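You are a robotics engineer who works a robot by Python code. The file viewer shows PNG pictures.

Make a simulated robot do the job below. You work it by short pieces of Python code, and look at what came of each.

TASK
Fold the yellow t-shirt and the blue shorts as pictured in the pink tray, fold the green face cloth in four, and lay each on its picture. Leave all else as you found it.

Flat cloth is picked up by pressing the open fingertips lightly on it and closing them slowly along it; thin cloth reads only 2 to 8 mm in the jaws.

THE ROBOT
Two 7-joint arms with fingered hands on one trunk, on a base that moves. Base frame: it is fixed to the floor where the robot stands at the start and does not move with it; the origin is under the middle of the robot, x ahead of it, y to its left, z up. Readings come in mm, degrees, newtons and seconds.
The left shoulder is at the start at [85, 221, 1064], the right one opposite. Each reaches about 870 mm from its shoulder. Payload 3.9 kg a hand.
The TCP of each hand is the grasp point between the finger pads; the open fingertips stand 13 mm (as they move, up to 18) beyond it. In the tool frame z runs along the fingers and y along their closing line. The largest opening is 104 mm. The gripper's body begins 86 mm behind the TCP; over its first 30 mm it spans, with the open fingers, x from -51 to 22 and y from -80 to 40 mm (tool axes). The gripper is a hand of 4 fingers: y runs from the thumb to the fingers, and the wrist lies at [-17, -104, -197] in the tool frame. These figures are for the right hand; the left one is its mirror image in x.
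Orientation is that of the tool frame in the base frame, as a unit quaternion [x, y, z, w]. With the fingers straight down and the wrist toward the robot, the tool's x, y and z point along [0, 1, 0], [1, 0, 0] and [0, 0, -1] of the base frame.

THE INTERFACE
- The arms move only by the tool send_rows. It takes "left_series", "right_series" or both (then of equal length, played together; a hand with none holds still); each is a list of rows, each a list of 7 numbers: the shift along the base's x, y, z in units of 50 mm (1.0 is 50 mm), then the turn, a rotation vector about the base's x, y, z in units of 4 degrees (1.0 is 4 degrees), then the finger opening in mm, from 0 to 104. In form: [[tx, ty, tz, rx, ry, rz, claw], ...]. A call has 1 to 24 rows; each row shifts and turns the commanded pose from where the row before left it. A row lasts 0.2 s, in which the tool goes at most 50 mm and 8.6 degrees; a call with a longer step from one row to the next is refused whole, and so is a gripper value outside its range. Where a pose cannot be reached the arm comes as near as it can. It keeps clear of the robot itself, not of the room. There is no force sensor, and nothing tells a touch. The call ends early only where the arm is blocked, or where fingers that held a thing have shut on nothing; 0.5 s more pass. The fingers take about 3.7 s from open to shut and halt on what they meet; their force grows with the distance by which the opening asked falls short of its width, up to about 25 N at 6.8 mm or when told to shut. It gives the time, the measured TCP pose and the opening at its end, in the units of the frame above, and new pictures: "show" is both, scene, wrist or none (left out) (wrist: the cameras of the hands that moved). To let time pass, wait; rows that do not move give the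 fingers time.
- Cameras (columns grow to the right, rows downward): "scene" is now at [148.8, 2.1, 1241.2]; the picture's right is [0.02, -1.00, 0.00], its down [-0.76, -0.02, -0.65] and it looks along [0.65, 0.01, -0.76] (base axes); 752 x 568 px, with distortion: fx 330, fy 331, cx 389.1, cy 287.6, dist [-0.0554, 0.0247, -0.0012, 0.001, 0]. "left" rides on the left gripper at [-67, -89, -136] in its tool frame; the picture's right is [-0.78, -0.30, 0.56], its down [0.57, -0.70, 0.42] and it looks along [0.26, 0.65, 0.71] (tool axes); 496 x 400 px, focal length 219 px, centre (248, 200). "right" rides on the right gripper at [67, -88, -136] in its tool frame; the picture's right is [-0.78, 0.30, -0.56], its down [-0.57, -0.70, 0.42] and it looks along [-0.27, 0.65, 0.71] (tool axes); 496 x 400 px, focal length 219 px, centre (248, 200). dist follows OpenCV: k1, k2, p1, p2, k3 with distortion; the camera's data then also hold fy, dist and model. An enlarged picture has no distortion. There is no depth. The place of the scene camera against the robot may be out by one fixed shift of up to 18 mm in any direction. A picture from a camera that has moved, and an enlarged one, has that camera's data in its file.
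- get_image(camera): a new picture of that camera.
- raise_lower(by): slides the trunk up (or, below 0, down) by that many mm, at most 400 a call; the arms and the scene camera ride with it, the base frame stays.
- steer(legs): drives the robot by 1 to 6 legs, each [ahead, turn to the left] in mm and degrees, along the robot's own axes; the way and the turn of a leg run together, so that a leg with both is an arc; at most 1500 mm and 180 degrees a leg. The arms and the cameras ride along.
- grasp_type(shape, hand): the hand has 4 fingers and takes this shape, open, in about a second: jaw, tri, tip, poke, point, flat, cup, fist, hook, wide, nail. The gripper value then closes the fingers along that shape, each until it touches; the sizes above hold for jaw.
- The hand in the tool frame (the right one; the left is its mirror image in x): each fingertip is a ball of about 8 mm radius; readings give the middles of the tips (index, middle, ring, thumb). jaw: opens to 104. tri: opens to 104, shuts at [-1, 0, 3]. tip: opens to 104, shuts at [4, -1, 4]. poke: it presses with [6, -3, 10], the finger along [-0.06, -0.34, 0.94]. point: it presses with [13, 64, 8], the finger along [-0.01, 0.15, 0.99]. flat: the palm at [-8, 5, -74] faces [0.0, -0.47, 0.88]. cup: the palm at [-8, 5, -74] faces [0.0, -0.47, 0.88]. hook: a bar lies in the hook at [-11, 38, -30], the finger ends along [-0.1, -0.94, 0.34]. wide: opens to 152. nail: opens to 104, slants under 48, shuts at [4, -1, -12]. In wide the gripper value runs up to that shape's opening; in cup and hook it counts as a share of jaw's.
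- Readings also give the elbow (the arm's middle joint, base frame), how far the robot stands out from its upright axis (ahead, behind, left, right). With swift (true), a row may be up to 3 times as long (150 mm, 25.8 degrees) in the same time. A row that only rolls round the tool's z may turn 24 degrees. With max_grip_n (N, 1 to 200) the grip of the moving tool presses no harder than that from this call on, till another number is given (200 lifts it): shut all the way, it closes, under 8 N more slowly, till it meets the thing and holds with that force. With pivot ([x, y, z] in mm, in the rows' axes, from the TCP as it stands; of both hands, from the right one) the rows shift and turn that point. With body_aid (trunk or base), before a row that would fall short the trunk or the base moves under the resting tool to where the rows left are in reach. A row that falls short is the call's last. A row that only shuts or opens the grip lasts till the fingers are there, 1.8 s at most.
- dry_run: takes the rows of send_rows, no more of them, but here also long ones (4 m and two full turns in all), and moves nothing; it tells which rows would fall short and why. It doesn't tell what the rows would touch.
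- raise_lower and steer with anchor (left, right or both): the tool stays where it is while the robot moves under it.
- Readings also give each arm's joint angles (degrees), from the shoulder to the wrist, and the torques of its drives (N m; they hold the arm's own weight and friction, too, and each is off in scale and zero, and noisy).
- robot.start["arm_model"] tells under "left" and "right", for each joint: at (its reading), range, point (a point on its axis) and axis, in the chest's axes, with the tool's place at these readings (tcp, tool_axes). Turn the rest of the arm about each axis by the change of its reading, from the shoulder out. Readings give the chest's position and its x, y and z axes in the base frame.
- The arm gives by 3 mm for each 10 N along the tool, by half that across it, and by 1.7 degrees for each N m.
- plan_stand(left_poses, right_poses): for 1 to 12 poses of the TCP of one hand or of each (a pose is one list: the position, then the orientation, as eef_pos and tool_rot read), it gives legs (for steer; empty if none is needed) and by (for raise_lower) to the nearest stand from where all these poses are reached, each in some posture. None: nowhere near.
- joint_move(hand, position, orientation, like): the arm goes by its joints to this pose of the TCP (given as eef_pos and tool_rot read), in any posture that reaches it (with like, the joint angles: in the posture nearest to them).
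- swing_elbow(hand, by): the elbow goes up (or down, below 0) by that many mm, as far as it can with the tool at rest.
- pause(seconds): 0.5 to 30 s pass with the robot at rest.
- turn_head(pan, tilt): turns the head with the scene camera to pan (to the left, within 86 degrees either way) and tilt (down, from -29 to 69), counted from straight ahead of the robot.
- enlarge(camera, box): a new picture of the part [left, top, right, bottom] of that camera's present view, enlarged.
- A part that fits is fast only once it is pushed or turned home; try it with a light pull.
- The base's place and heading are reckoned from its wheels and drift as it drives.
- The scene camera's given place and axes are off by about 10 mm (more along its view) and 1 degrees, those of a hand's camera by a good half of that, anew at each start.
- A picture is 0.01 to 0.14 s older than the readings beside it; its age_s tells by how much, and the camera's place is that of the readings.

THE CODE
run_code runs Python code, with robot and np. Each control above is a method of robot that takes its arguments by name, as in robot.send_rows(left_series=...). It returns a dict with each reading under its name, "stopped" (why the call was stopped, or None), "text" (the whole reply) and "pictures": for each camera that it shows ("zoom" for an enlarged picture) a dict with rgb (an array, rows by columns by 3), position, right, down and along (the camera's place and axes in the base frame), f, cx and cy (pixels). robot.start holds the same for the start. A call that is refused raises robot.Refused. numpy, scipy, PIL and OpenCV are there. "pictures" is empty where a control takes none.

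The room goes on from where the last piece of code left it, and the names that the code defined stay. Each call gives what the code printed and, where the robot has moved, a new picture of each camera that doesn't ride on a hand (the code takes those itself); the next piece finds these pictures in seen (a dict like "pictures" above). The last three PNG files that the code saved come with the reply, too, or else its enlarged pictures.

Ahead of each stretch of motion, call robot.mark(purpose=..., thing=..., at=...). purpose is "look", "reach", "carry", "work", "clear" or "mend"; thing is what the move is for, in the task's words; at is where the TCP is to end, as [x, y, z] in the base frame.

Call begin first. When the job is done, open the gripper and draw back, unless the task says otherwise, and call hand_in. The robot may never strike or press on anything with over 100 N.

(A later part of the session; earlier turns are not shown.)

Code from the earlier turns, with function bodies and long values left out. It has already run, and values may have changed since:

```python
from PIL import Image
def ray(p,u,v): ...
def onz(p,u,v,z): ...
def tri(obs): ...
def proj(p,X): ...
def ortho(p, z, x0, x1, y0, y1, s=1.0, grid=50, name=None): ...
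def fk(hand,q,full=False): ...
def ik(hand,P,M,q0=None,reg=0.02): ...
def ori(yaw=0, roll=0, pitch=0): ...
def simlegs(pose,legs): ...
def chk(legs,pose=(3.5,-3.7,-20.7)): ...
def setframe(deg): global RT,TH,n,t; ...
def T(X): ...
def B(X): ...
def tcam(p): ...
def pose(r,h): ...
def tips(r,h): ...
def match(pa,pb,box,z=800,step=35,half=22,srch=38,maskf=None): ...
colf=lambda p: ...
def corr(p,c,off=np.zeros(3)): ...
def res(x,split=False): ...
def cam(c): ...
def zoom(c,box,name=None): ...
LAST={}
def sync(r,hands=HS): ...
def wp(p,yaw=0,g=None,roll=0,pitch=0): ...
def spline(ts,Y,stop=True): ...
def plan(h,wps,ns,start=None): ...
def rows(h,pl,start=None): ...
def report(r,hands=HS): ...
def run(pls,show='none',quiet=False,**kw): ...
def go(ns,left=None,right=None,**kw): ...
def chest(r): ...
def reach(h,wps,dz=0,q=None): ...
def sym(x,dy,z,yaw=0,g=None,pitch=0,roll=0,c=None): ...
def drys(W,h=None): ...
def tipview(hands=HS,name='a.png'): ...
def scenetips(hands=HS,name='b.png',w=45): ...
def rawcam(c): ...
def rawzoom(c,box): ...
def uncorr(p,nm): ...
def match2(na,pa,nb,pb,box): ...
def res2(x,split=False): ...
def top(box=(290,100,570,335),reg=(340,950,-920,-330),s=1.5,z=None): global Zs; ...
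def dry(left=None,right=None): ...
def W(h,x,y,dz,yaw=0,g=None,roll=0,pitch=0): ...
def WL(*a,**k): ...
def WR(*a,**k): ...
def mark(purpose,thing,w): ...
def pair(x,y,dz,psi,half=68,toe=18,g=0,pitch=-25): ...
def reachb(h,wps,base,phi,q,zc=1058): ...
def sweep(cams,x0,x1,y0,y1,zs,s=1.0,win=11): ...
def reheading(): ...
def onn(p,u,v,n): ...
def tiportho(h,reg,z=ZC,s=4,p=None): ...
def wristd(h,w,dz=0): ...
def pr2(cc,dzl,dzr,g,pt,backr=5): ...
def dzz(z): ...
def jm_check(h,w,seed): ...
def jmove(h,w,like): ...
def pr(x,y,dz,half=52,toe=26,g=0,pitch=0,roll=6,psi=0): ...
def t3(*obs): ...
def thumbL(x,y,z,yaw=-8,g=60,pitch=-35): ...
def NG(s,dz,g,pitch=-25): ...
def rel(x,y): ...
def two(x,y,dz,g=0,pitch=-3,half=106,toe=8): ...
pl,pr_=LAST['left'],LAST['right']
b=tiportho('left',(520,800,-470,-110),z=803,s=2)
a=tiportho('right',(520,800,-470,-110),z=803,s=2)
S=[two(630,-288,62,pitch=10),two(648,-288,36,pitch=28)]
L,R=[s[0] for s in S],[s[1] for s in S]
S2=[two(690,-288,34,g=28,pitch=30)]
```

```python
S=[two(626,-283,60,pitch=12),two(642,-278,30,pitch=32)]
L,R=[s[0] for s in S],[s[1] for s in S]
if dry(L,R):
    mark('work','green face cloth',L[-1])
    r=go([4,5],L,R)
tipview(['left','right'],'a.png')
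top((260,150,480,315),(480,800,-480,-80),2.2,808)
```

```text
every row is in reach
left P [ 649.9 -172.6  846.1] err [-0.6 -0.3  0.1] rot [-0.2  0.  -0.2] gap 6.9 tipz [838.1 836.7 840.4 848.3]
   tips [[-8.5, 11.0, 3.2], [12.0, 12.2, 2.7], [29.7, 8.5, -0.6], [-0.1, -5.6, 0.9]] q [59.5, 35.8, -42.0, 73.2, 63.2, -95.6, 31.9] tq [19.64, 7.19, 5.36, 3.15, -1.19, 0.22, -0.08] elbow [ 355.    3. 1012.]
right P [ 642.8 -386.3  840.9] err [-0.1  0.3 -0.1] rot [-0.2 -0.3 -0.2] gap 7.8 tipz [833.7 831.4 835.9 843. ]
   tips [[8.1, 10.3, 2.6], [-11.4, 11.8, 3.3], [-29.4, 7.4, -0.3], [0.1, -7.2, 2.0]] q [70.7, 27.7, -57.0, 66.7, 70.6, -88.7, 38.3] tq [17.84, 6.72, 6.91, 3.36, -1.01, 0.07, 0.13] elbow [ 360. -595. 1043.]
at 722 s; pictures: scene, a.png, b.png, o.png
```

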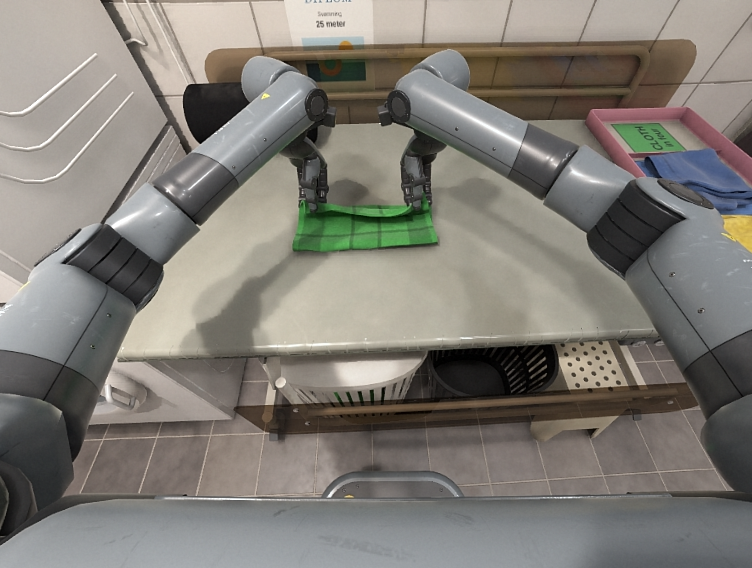

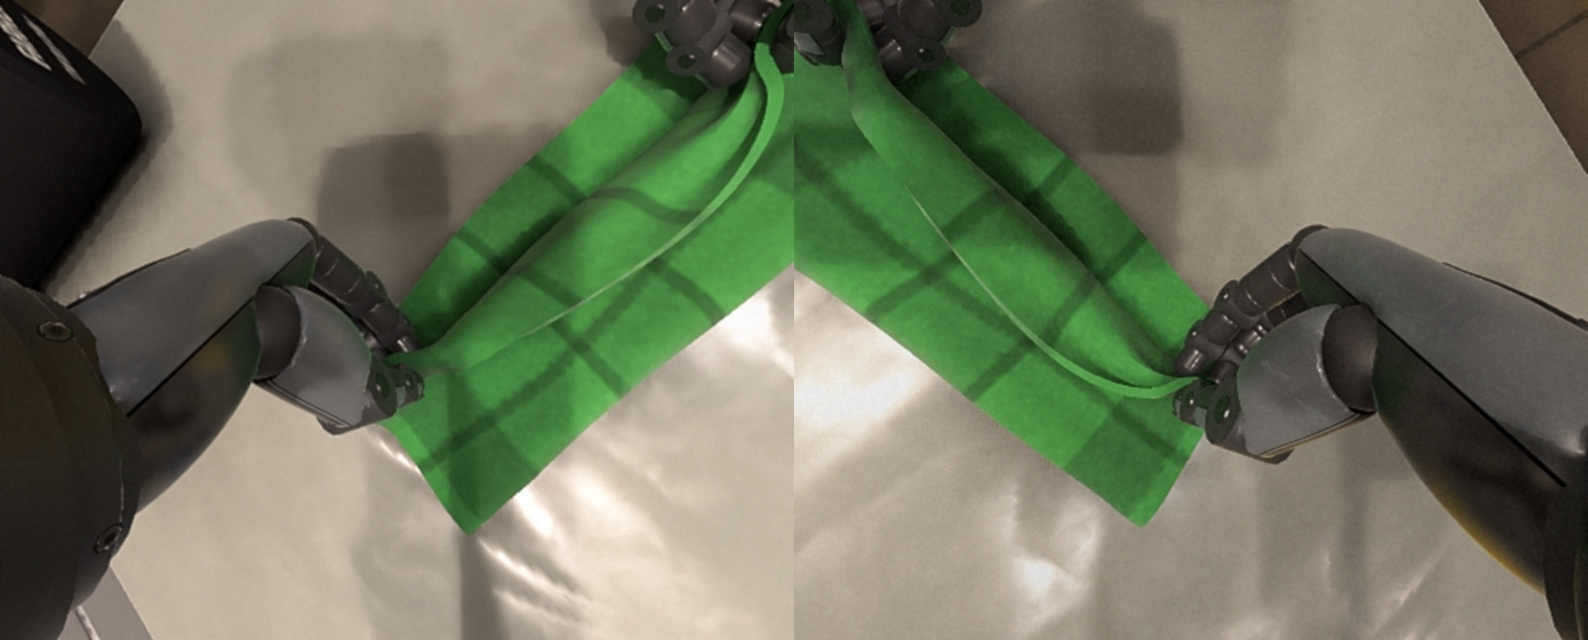

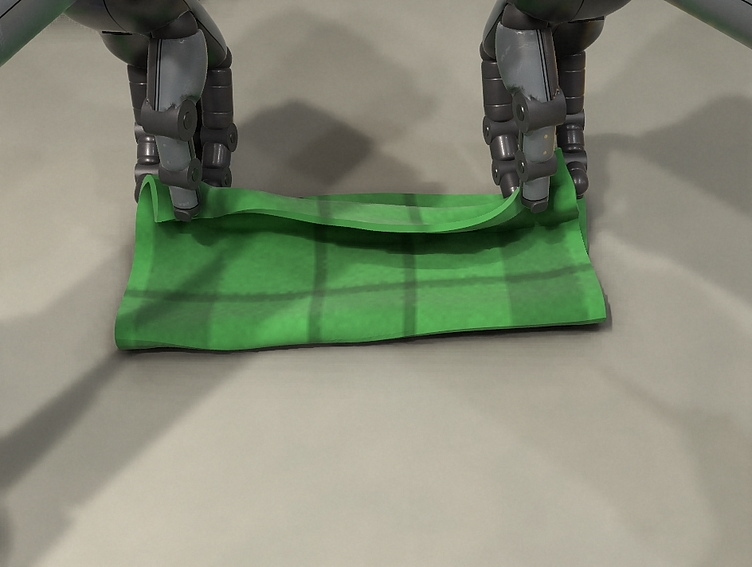

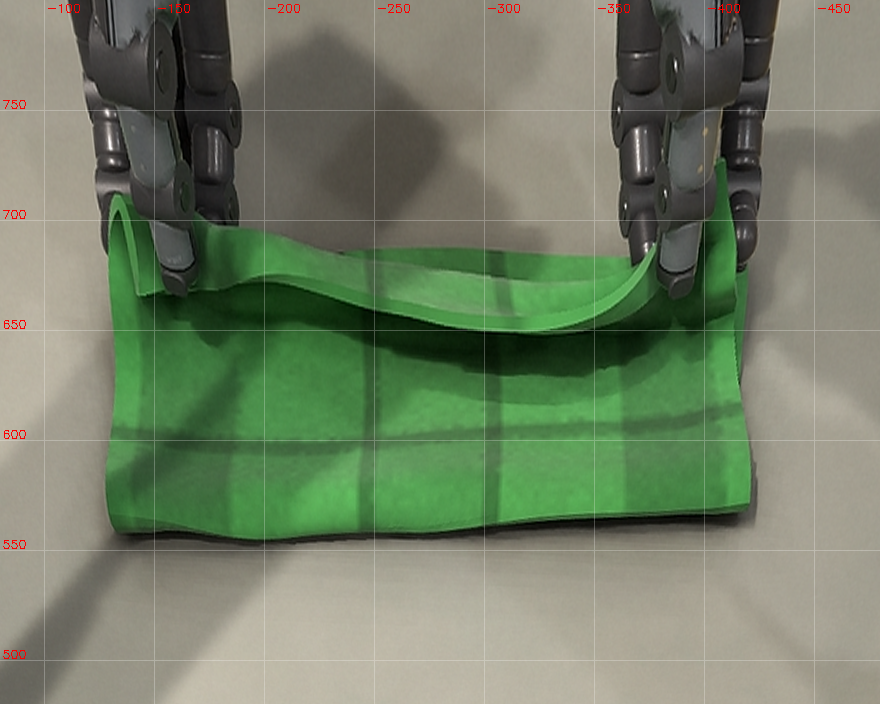

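```python
L=[WL(634,-173,33,-8,0,pitch=32,roll=-3)];R=[WR(612,-386,35,8,0,pitch=32,roll=3)]
r=go([4],L,R)
tipview(['left','right'],'a.png')
top((260,150,480,315),(480,800,-480,-80),2.2,808)
```

```text
left P [ 641.1 -173.5  849.1] err [ 0.1 -0.2  0.1] rot [-0.1 -0.1 -0.1] gap 6.9 tipz [841.1 839.7 844.3 851.3]
   tips [[-8.5, 11.0, 3.2], [12.0, 12.2, 2.7], [30.4, 7.0, -0.6], [-0.1, -5.6, 0.9]] q [58.1, 37.0, -41.3, 76.8, 63.2, -96.6, 33.5] tq [18.9, 8.35, 5.69, 3.16, -1.16, 0.03, -0.12] elbow [ 351.    9. 1008.]
right P [ 614.8 -389.   846. ] err [ 0.4 -0.4 -0. ] rot [-0.1  0.1 -0.2] gap 7.8 tipz [838.8 836.4 840.8 848.1]
   tips [[8.1, 10.3, 2.6], [-11.4, 11.8, 3.3], [-29.4, 7.4, -0.3], [0.1, -7.2, 2.0]] q [67.2, 32.3, -55.6, 77.7, 70.4, -91.2, 43.2] tq [17.81, 5.56, 7.68, 2.61, -0.9, -0.18, 0.01] elbow [ 351. -621. 1035.]
at 723 s; pictures: scene, a.png, b.png, o.png
```

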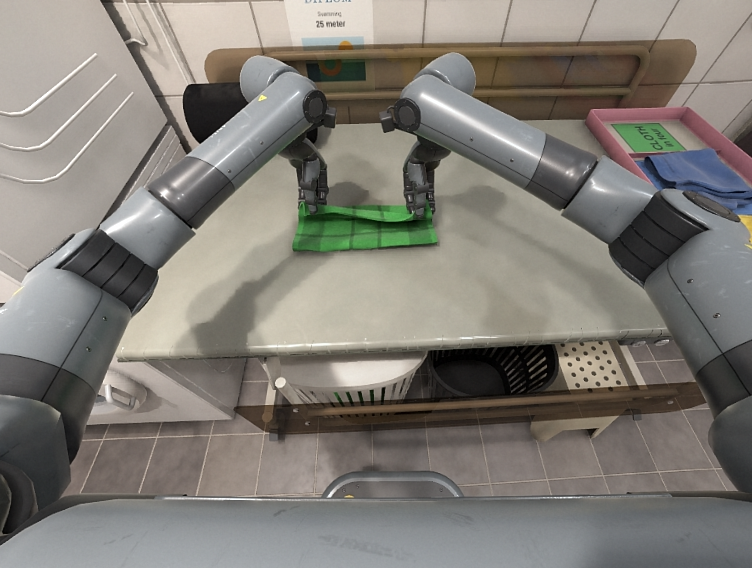

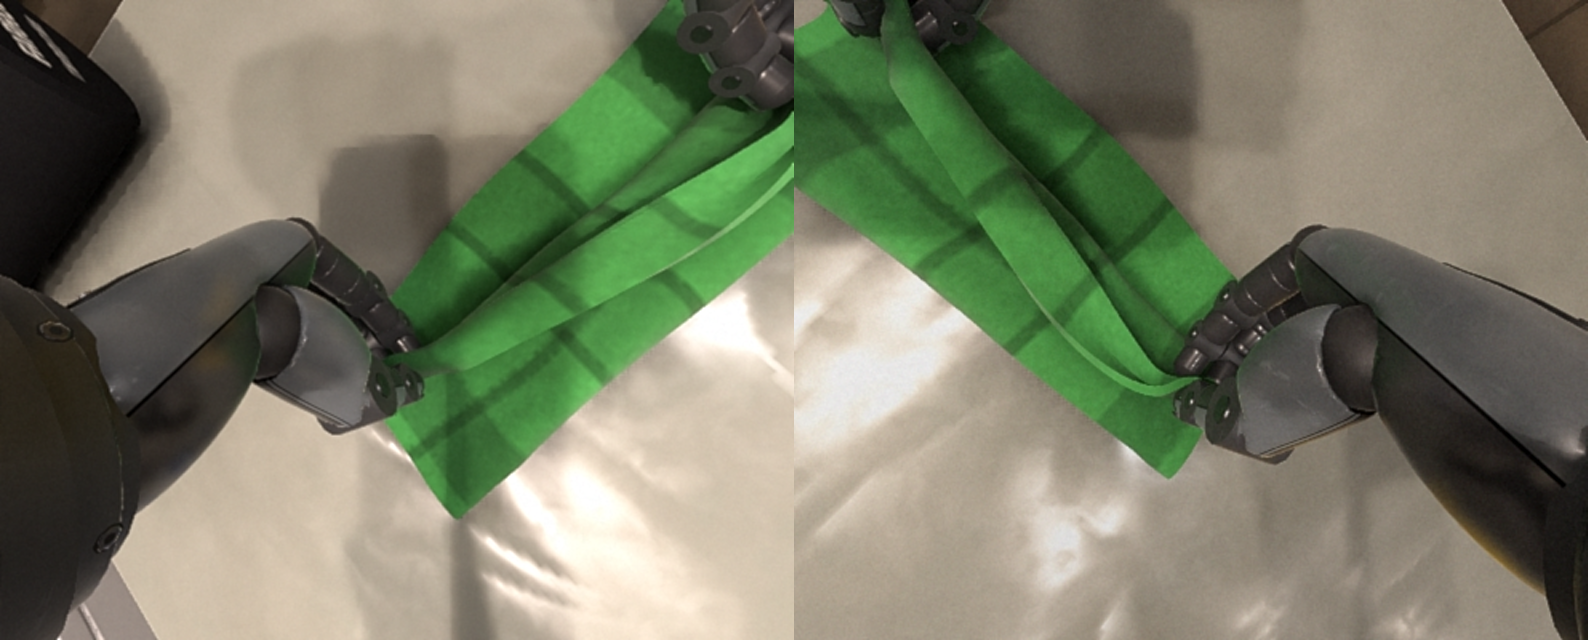

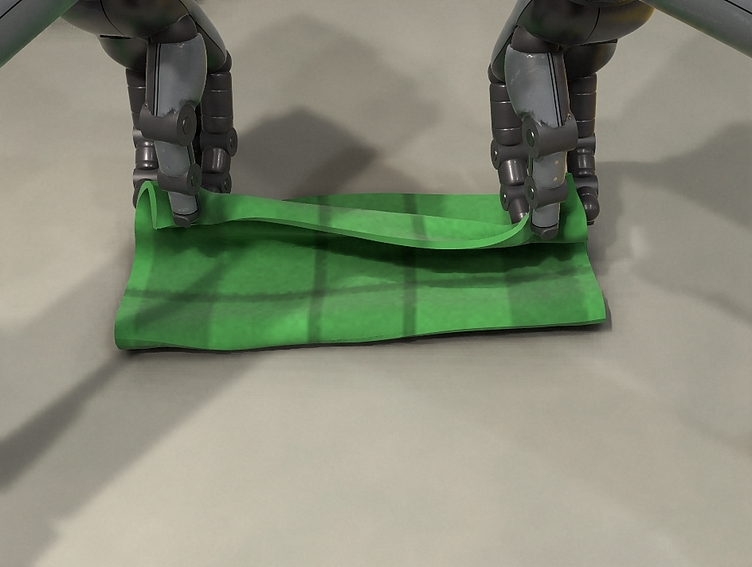

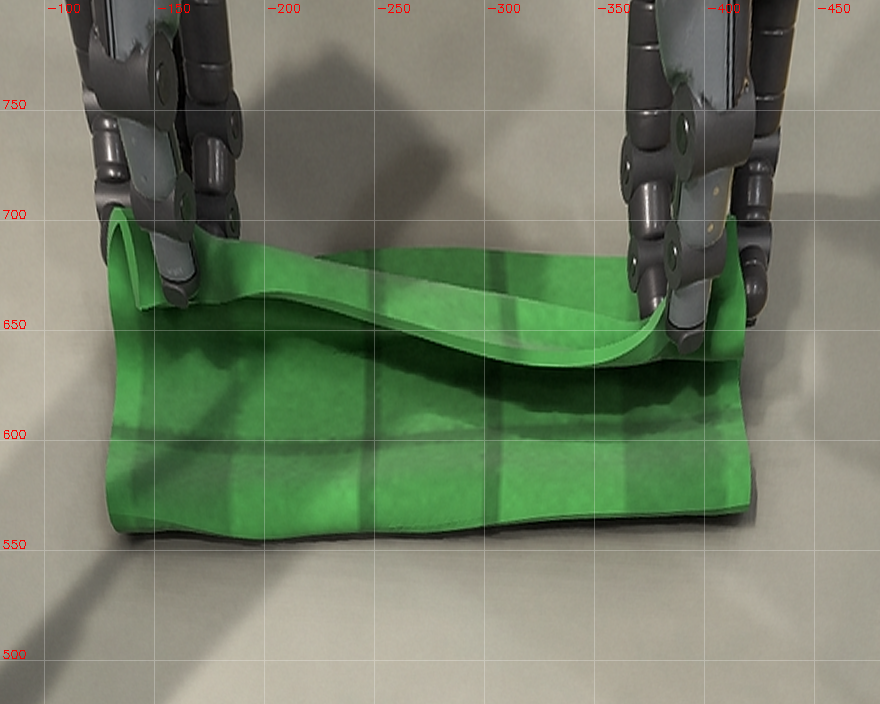

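```python
def lr(xl,zl,xr,zr,pitch,g=0): return WL(xl,-172,zl,-8,g,pitch=pitch,roll=-3),WR(xr,-384,zr,8,g,pitch=pitch,roll=3)
S=[lr(600,72,585,68,22),lr(545,88,540,78,12),lr(488,56,492,48,4)]
L,R=[s[0] for s in S],[s[1] for s in S]
if dry(L,R):
    mark('mend','green face cloth',L[-1])
    r=go([3,3,3],L,R)
tipview(['left','right'],'a.png')
top((260,170,480,335),(440,760,-480,-80),2.2,803)
```

```text
every row is in reach
left P [ 495.2 -172.7  871.5] err [ 0.2 -0.4 -0.5] rot [-0.1  0.3 -0.2] gap 6.4 tipz [868.  865.8 869.9 871. ]
   tips [[-8.5, 11.0, 3.2], [11.4, 12.9, 4.1], [30.4, 7.0, -0.6], [-0.1, -5.6, 0.9]] q [23.5, 59.2, -31.2, 137.9, 40.8, -85.8, 57.5] tq [11.27, 6.6, 5.05, 2.77, -1.78, 0.29, -0.08] elbow [209. 135. 965.]
right P [ 493.9 -386.2  858.9] err [-0.5  0.3 -0.1] rot [-0.  -0.1  0.1] gap 7.6 tipz [856.3 854.4 857.2 857.5]
   tips [[8.5, 11.8, 2.2], [-10.8, 12.7, 3.1], [-29.4, 7.4, -0.3], [0.0, -6.3, 1.8]] q [46.7, 55.1, -57.0, 132.5, 39.0, -82.5, 71.5] tq [11.41, 5.9, 7.69, 3.53, -1.6, 0.15, 0.18] elbow [ 261. -740. 1003.]
at 725 s; pictures: scene, a.png, b.png, o.png
```

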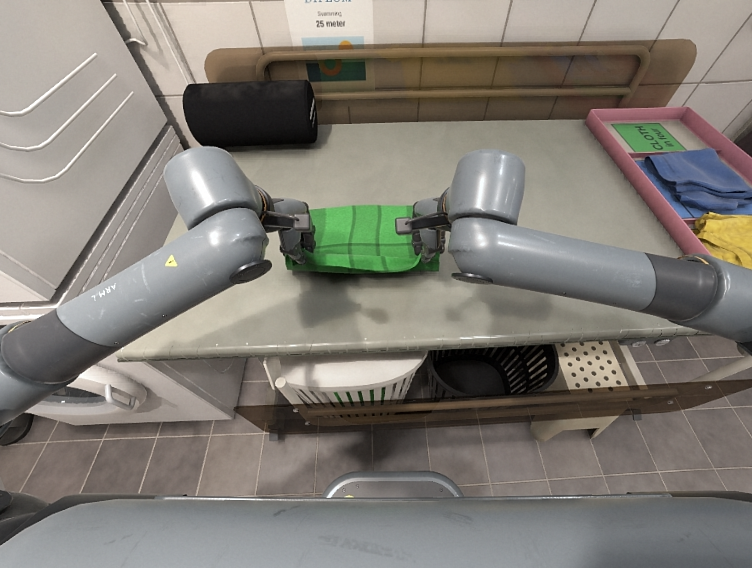

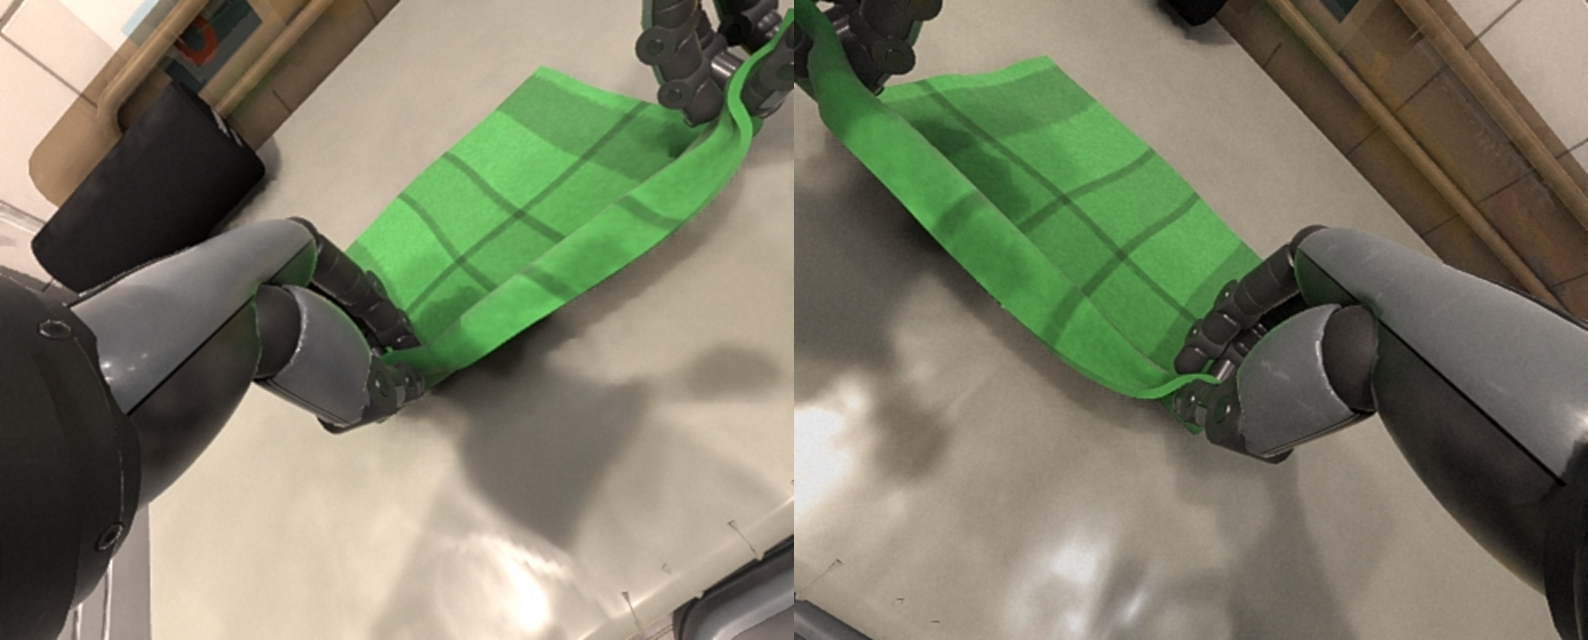

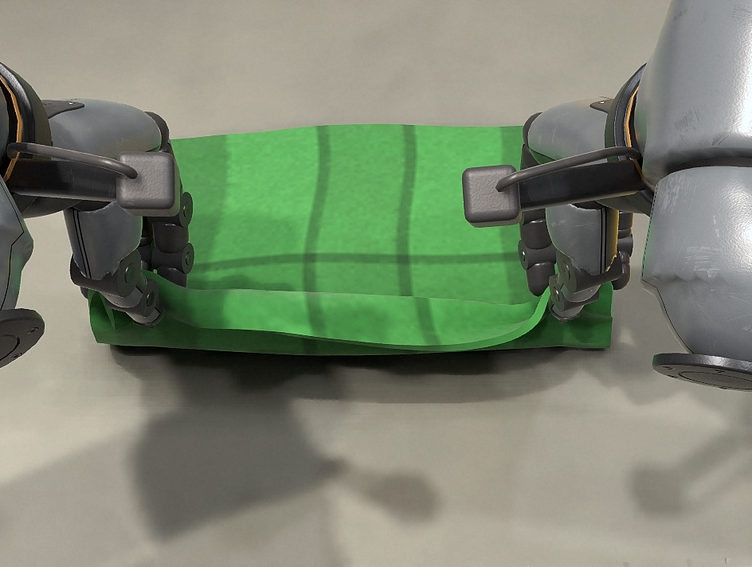

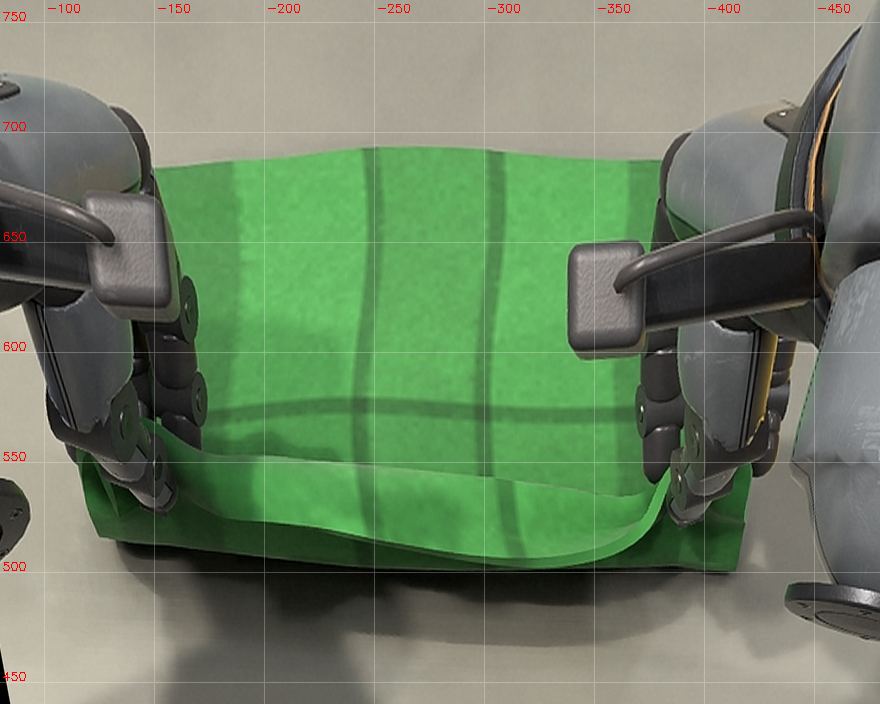

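```python
S=[lr(525,62,522,53,10),lr(570,54,562,46,22),lr(606,30,593,30,32)]
L,R=[s[0] for s in S],[s[1] for s in S]
if dry(L,R):
    mark('work','green face cloth',L[-1])
    r=go([3,3,4],L,R)
tipview(['left','right'],'a.png')
top((260,170,480,335),(440,760,-480,-80),2.2,808)
```

```text
every row is in reach
left P [ 613.3 -173.   846.3] err [ 0.3 -0.8  0.3] rot [-0.2 -0.1  0.2] gap 6.4 tipz [838.3 836.  841.4 848.5]
   tips [[-8.5, 11.0, 3.2], [11.9, 12.4, 3.6], [30.4, 7.0, -0.6], [-0.1, -5.6, 0.9]] q [54.0, 40.5, -40.6, 86.3, 64.1, -97.9, 37.8] tq [18.02, 7.73, 6.31, 2.9, -1.25, 0.17, -0.09] elbow [336.  32. 997.]
right P [ 595.5 -386.7  840.8] err [ 0.  -0.1 -0.2] rot [ 0.2 -0.3 -0.1] gap 7.7 tipz [833.7 830.9 835.5 842.7]
   tips [[7.6, 10.3, 2.5], [-10.8, 12.7, 3.1], [-29.4, 7.4, -0.3], [-0.6, -7.0, 2.0]] q [65.5, 35.4, -56.6, 84.4, 71.0, -90.5, 46.7] tq [16.46, 5.38, 8.08, 2.83, -1.03, 0.06, 0.1] elbow [ 344. -638. 1030.]
at 728 s; pictures: scene, a.png, b.png, o.png
```

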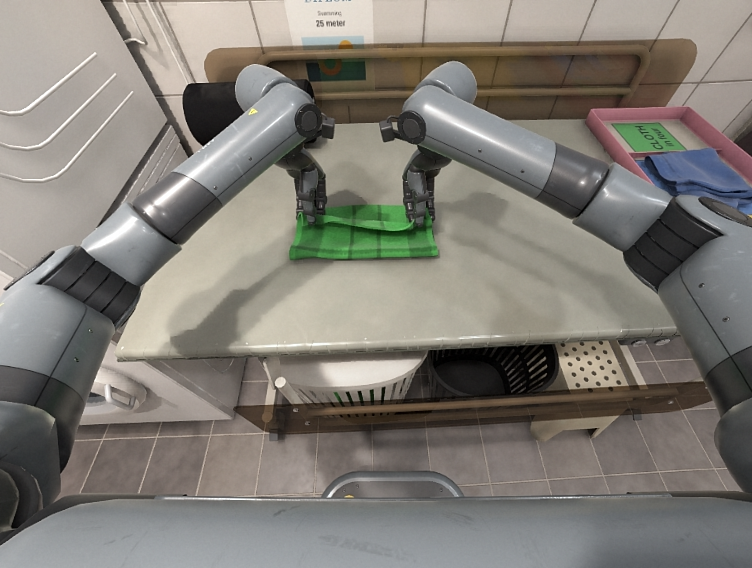

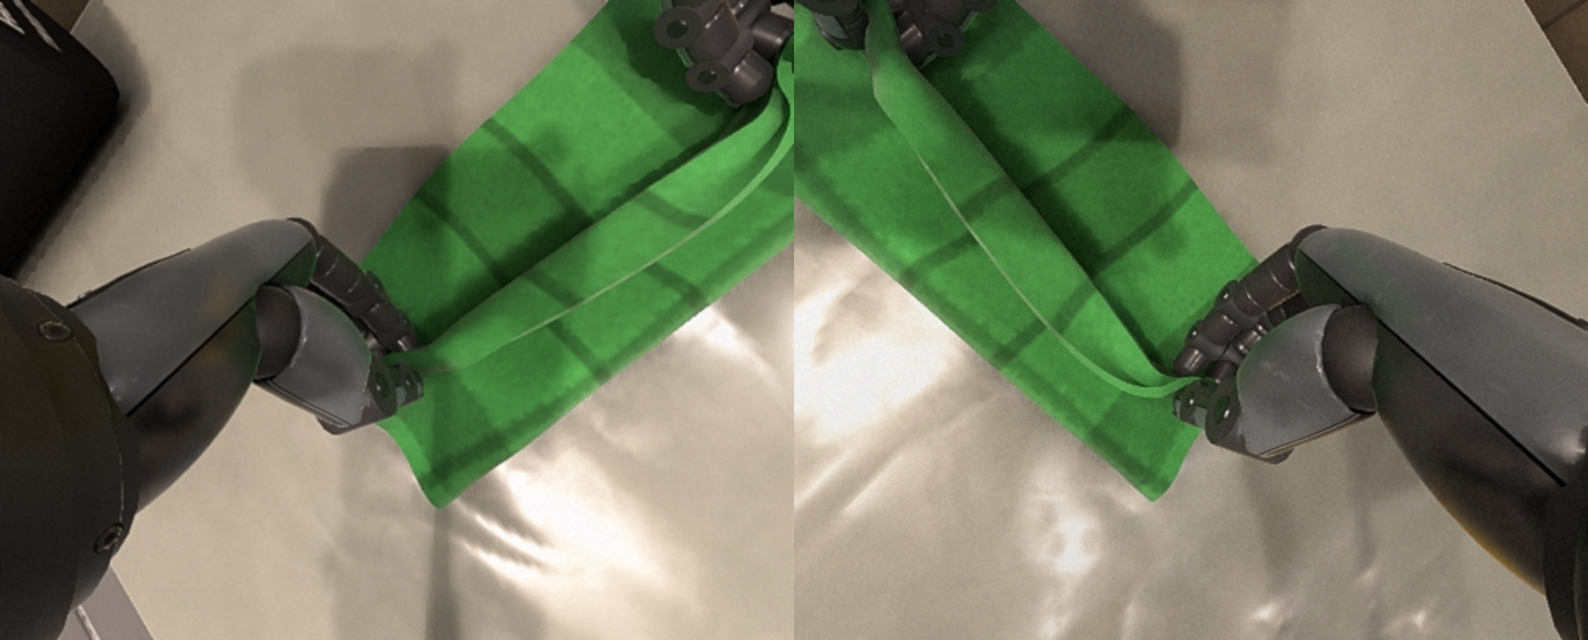

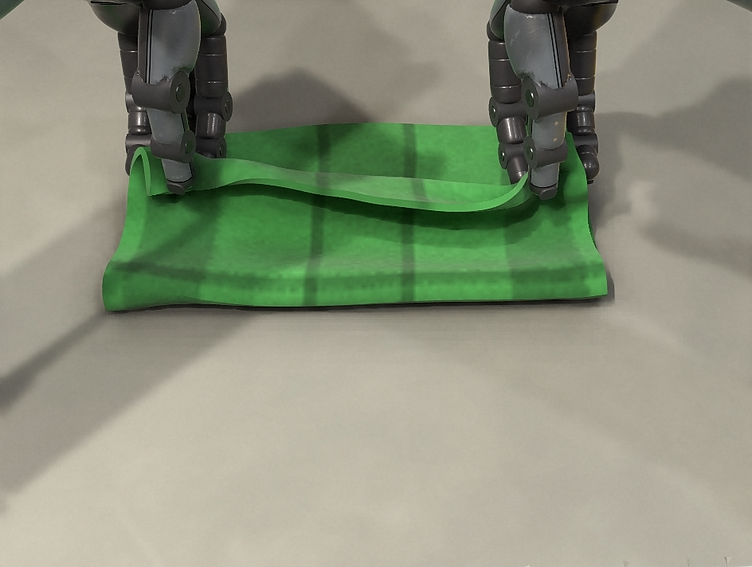

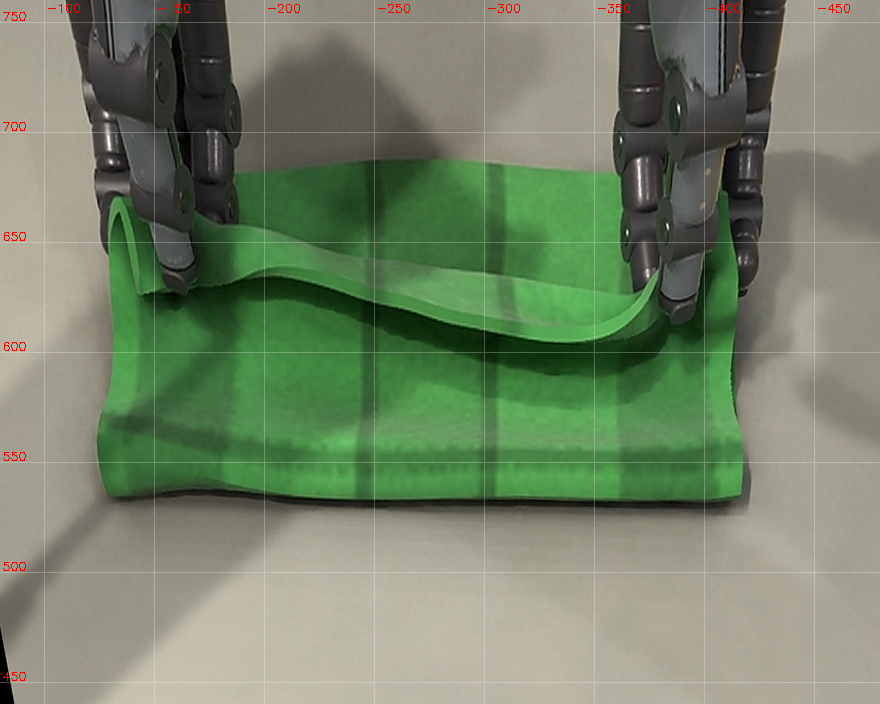

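```python
S=[lr(624,26,612,26,32),lr(632,27,621,27,28,26),lr(655,24,648,24,14,34)]
L,R=[s[0] for s in S],[s[1] for s in S]
if dry(L,R):
    r=go([3,4,3],L,R)
tipview(['left','right'],'a.png')
top((260,150,480,315),(480,800,-480,-80),2.2,808)
```

```text
every row is in reach
left P [ 662.4 -172.   840.6] err [0.4 0.3 0.6] rot [-0.1 -0.  -0.2] gap 34.3 tipz [831.9 829.8 832.5 843.2]
   tips [[-9.0, 23.6, 3.6], [10.0, 24.8, 4.4], [32.1, 25.0, 0.3], [0.0, -24.7, 3.5]] q [49.9, 43.3, -41.6, 90.9, 52.7, -81.4, 39.0] tq [18.22, 6.74, 6.19, 3.01, -1.39, 0.37, -0.1] elbow [321.  49. 988.]
right P [ 650.4 -386.9  835.3] err [-0.  -0.3  0.3] rot [ 0.4 -0.1 -0. ] gap 32.6 tipz [826.  824.2 827.2 838.2]
   tips [[9.3, 24.2, 4.2], [-10.8, 24.8, 4.7], [-32.4, 25.6, 0.1], [-0.4, -24.6, 3.0]] q [62.3, 37.5, -58.0, 87.7, 56.4, -76.0, 49.1] tq [16.92, 4.78, 8.53, 2.69, -1.26, 0.32, 0.14] elbow [ 334. -652. 1020.]
at 730 s; pictures: scene, a.png, b.png, o.png
```

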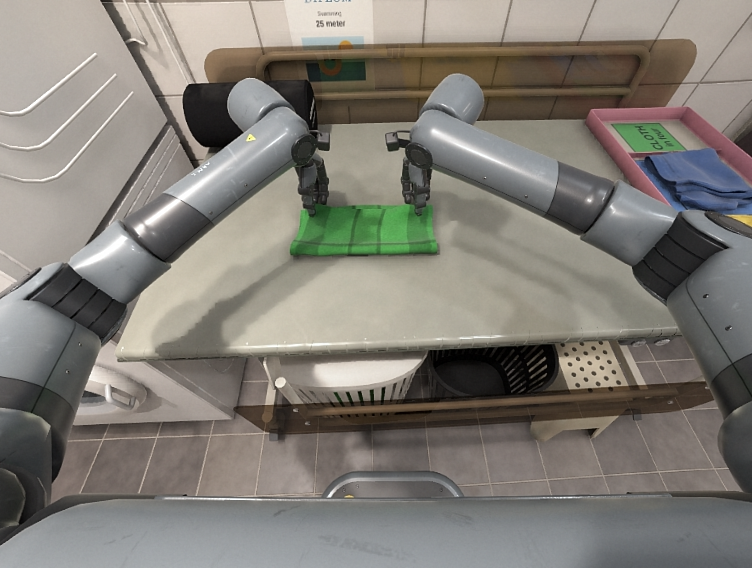

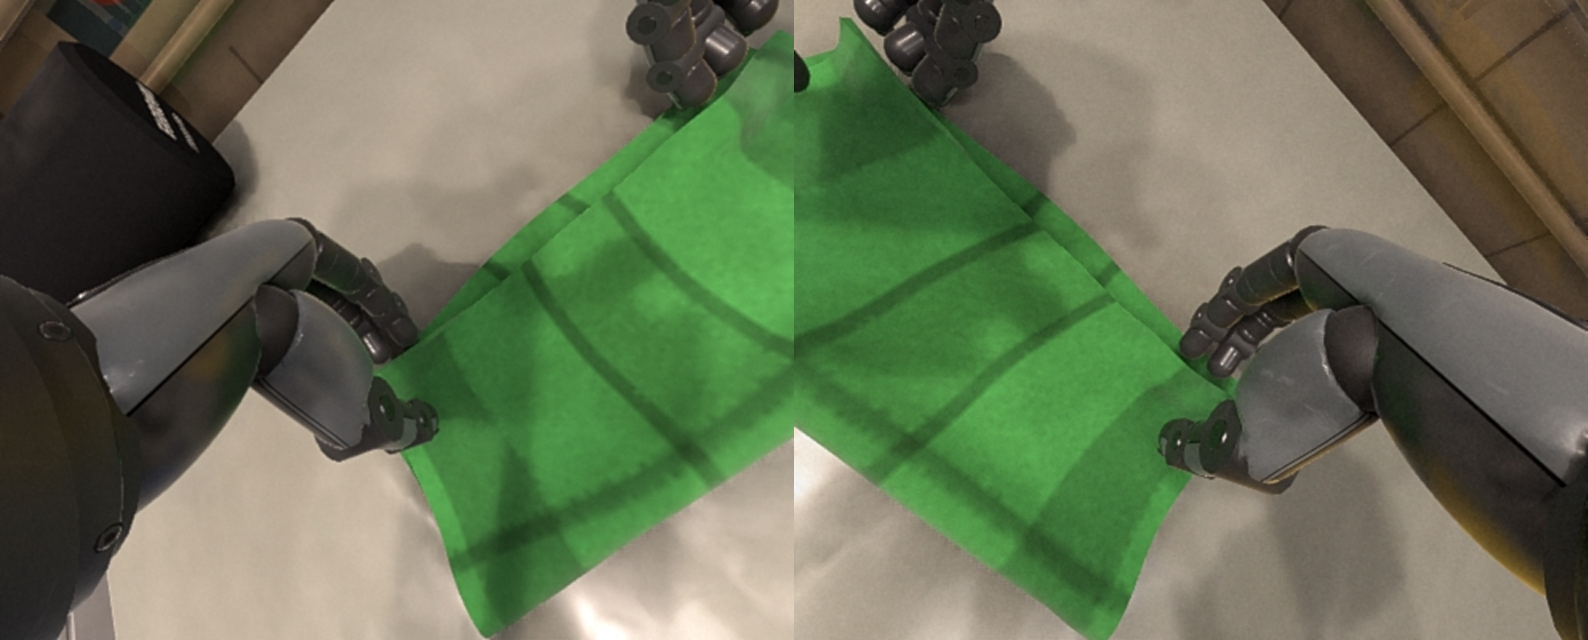

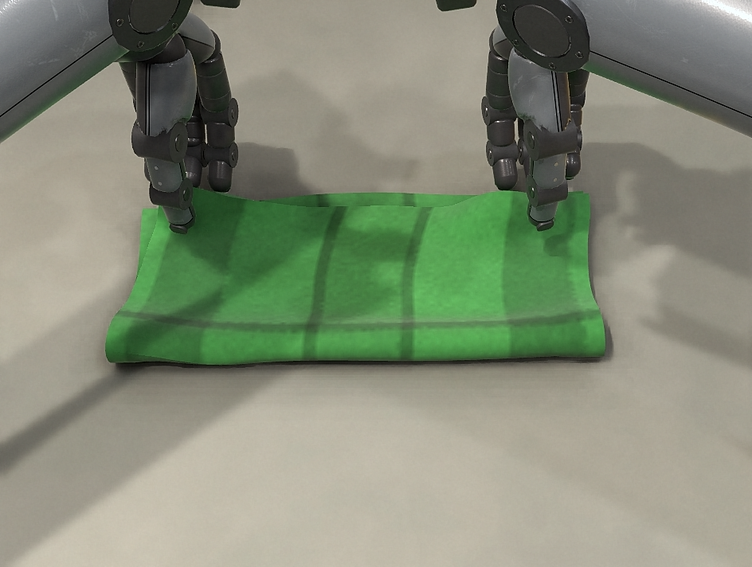

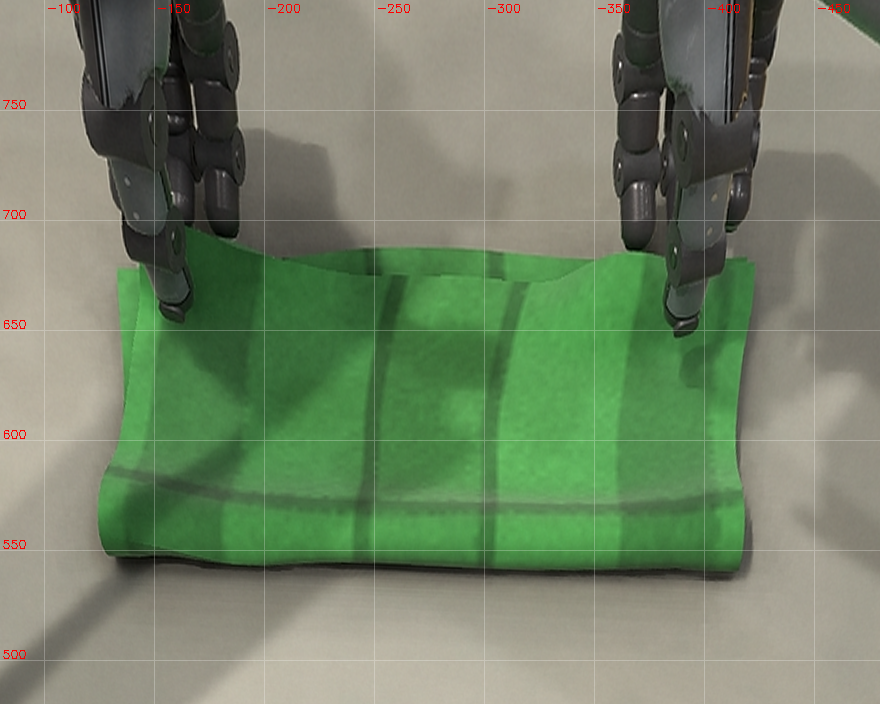

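```python
L=[WL(655,-180,62,-22,44,pitch=8),WL(625,-235,66,-60,58,pitch=2),WL(602,-275,44,-90,64,pitch=0,roll=-3)]
R=[WR(645,-405,66,8,36,pitch=8),WR(600,-520,105,12,36,pitch=0),WR(540,-600,125,15,36,pitch=-5)]
if dry(L,R):
    mark('reach','green face cloth',L[-1])
    r=go([3,6,6],L,R)
tipview(['left'],'a.png')
top((260,150,480,315),(480,800,-480,-80),2.2,808)
b=tiportho('left',(500,740,-450,-110),z=808,s=2.6);Image.fromarray(b).save('o.png')
```

```text
every row is in reach
left P [ 609.3 -275.4  860.2] err [ 0.3 -0.2  0.2] rot [-0.1 -0.1 -0. ] gap 61.7 tipz [856.4 855.6 858.8 857. ]
   tips [[-10.2, 38.5, 4.4], [11.1, 39.5, 4.1], [33.1, 40.0, -0.2], [0.4, -39.3, 3.1]] q [54.9, 37.1, -37.9, 85.1, 89.5, -81.2, -41.1] tq [17.71, 6.51, 5.78, 3.73, -0.3, 0.5, -0.07] elbow [342.  16. 995.]
right P [ 542.7 -603.3  936.8] err [ 0.2 -0.7  0.8] rot [-0.2  0.2 -0. ] gap 34.9 tipz [935.  934.2 938.7 931.3]
   tips [[8.9, 25.3, 3.9], [-10.8, 24.8, 4.7], [-31.7, 25.9, 0.3], [-0.8, -25.8, 3.4]] q [30.3, 96.1, -31.7, 130.0, 69.1, -47.8, 39.1] tq [9.94, 10.83, 8.33, -1.59, -1.24, 0.39, 0.16] elbow [ 122. -822. 1136.]
at 734 s; pictures: scene, a.png, b.png, o.png
```

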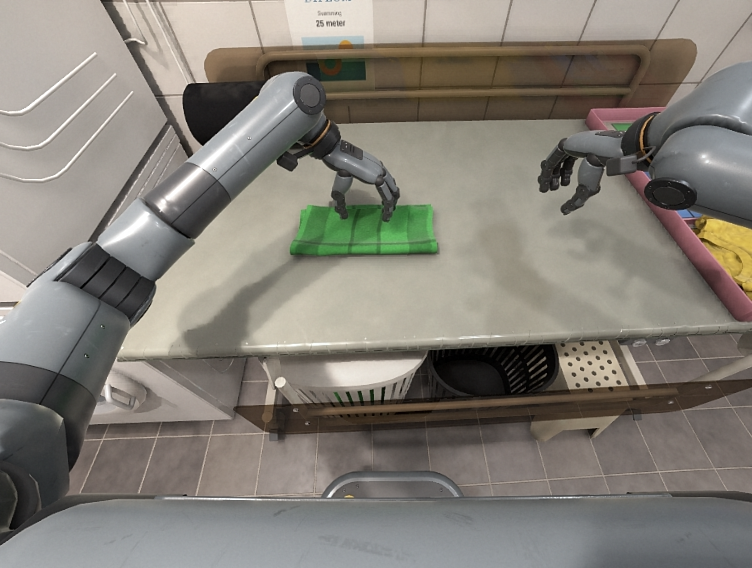

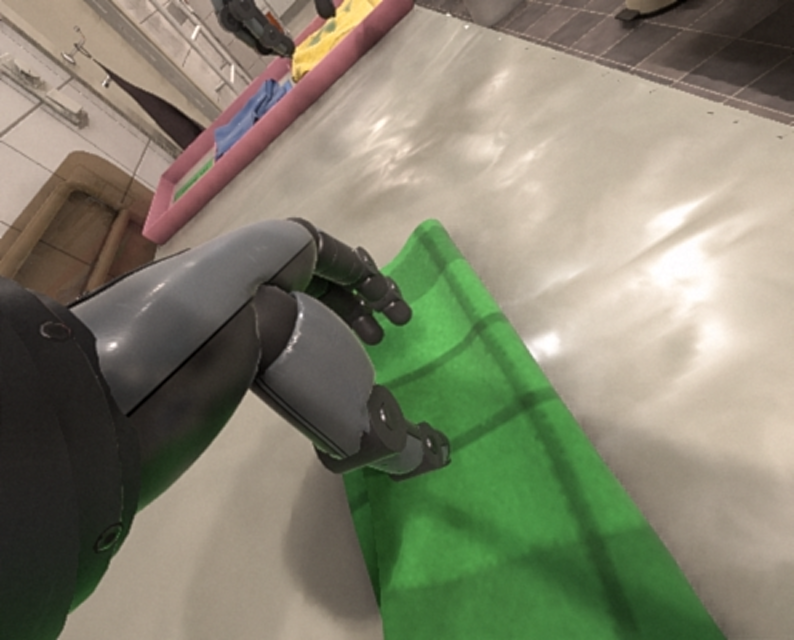

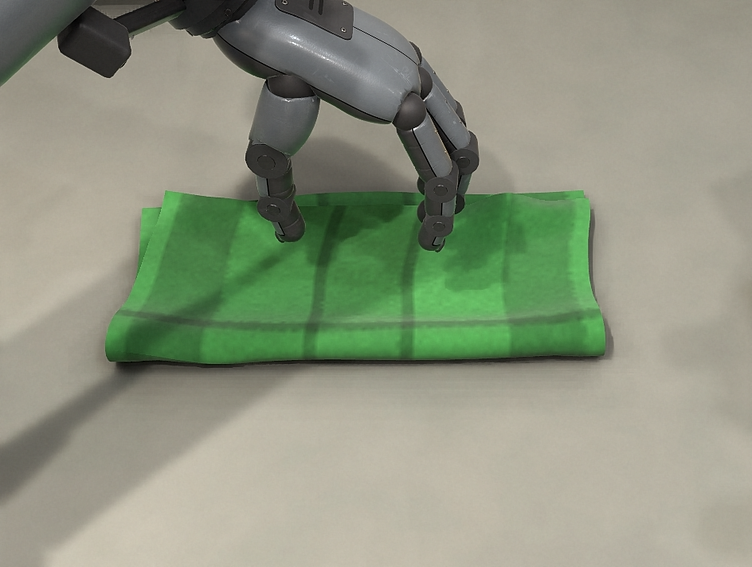

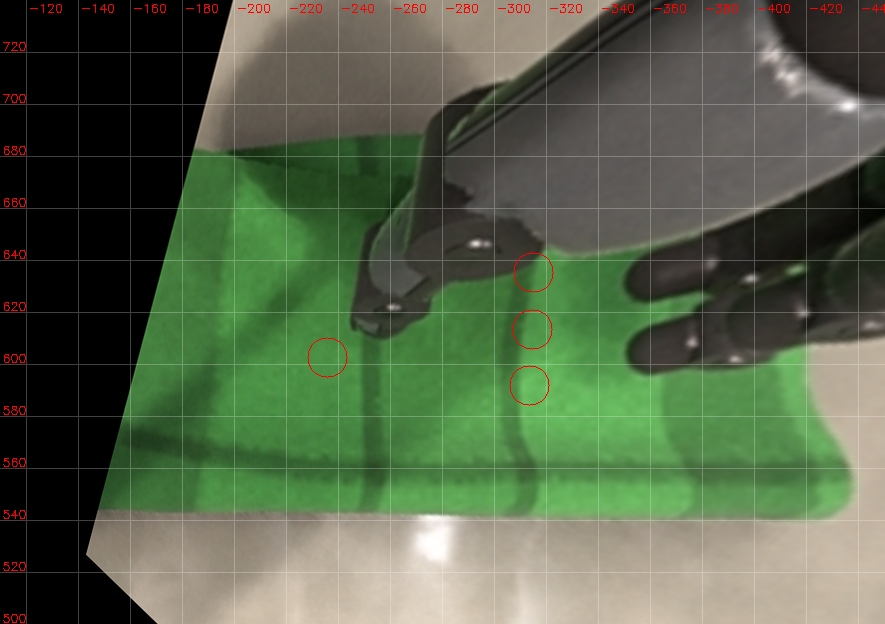

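```python
r=go([2,3],[WL(598,-278,18,-90,64,roll=-3),WL(598,-278,3,-90,64,roll=-3)])
r=go([14,3],[WL(598,-278,1,-90,0,roll=-3)]*2)
tipview(['left'],'a.png')
top((260,150,480,315),(480,800,-480,-80),2.2,808)
```

```text
left P [ 605.  -278.7  821.2] err [-0.  -0.5  2.2] rot [-0.2 -0.2 -0. ] gap 62.2 tipz [817.4 817.9 819.9 818.7]
   tips [[-10.2, 38.5, 4.4], [10.8, 38.9, 2.9], [33.1, 40.0, -0.2], [-0.4, -41.3, 2.4]] q [51.8, 35.8, -39.5, 84.5, 87.2, -78.1, -43.1] tq [16.24, 5.34, 4.74, 2.74, -0.37, 0.31, -0.09] elbow [335.  14. 978.]
left P [ 604.9 -279.6  820.5] err [-0.1 -1.4  3.5] rot [-0.3 -0.3 -0. ] gap 11.1 tipz [817.7 815.9 819.  819.9]
   tips [[-8.4, 13.7, 3.3], [11.5, 13.4, 4.1], [30.2, 9.4, 0.1], [-1.1, -6.5, 0.6]] q [51.8, 35.8, -39.5, 84.5, 87.2, -77.9, -43.2] tq [14.67, 5.83, 3.84, 2.04, -0.87, -0.28, -0.13] elbow [335.  14. 978.]
at 741 s; pictures: scene, a.png, b.png, o.png
```

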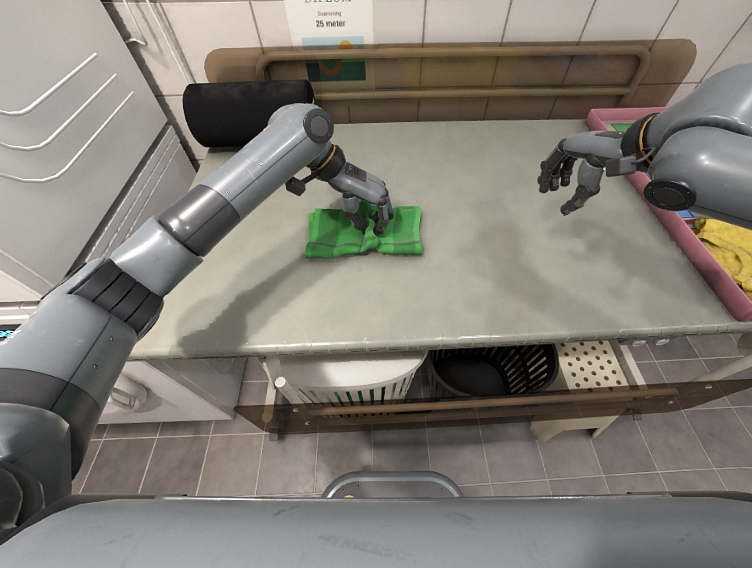

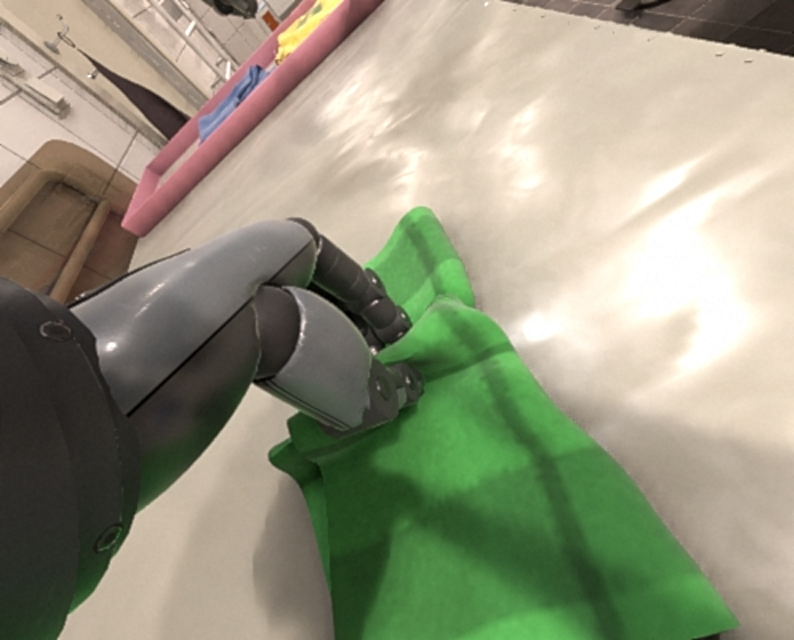

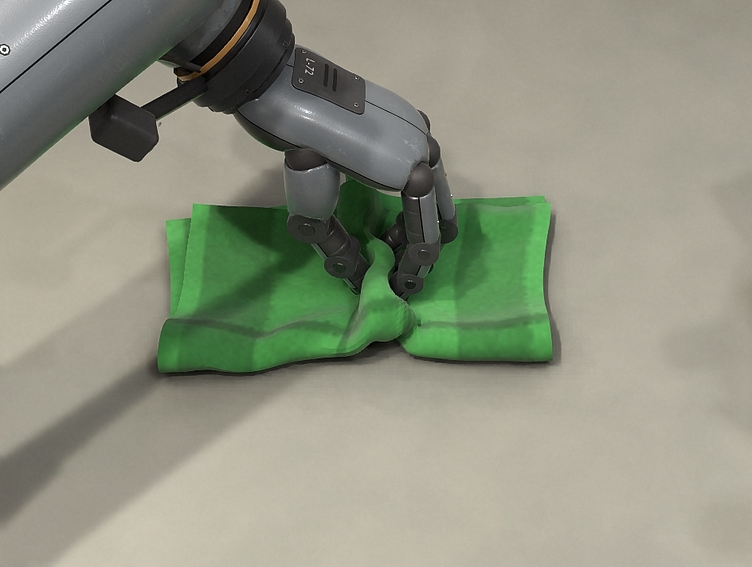

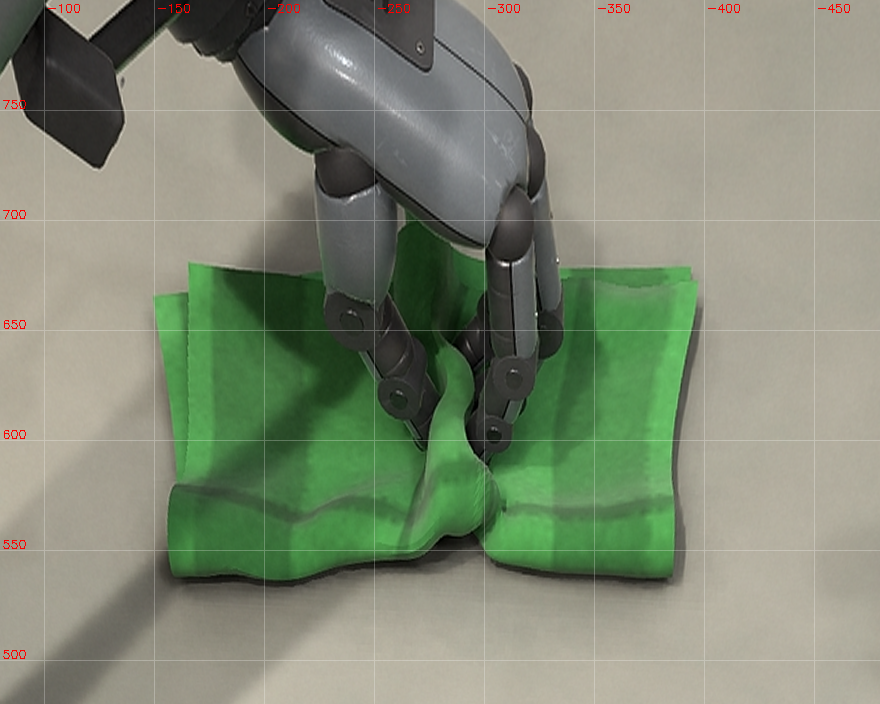

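```python
L=[WL(598,-278,25,-90,0,roll=-3),WL(598,-278,75,-90,0,roll=-2)]
mark('work','green face cloth',WL(598,-278,150,-90))
r=go([4,4],L)
tipview(['left','right'],'a.png')
top((260,120,480,285),(480,800,-480,-80),2.2,808)
```

```text
left P [ 605.6 -278.3  891.8] err [ 0.6 -0.   0.8] rot [-0.1 -0.2  0.1] gap 9.9 tipz [887.5 887.4 889.9 891.2]
   tips [[-8.0, 13.5, 4.6], [11.5, 13.4, 4.1], [30.5, 7.9, 1.0], [-1.1, -6.5, 0.6]] q [56.6, 38.7, -36.9, 88.2, 90.3, -82.3, -38.1] tq [18.01, 6.46, 6.02, 2.71, -0.35, 0.54, -0.14] elbow [ 345.   20. 1007.]
at 743 s; pictures: scene, a.png, b.png, o.png
```

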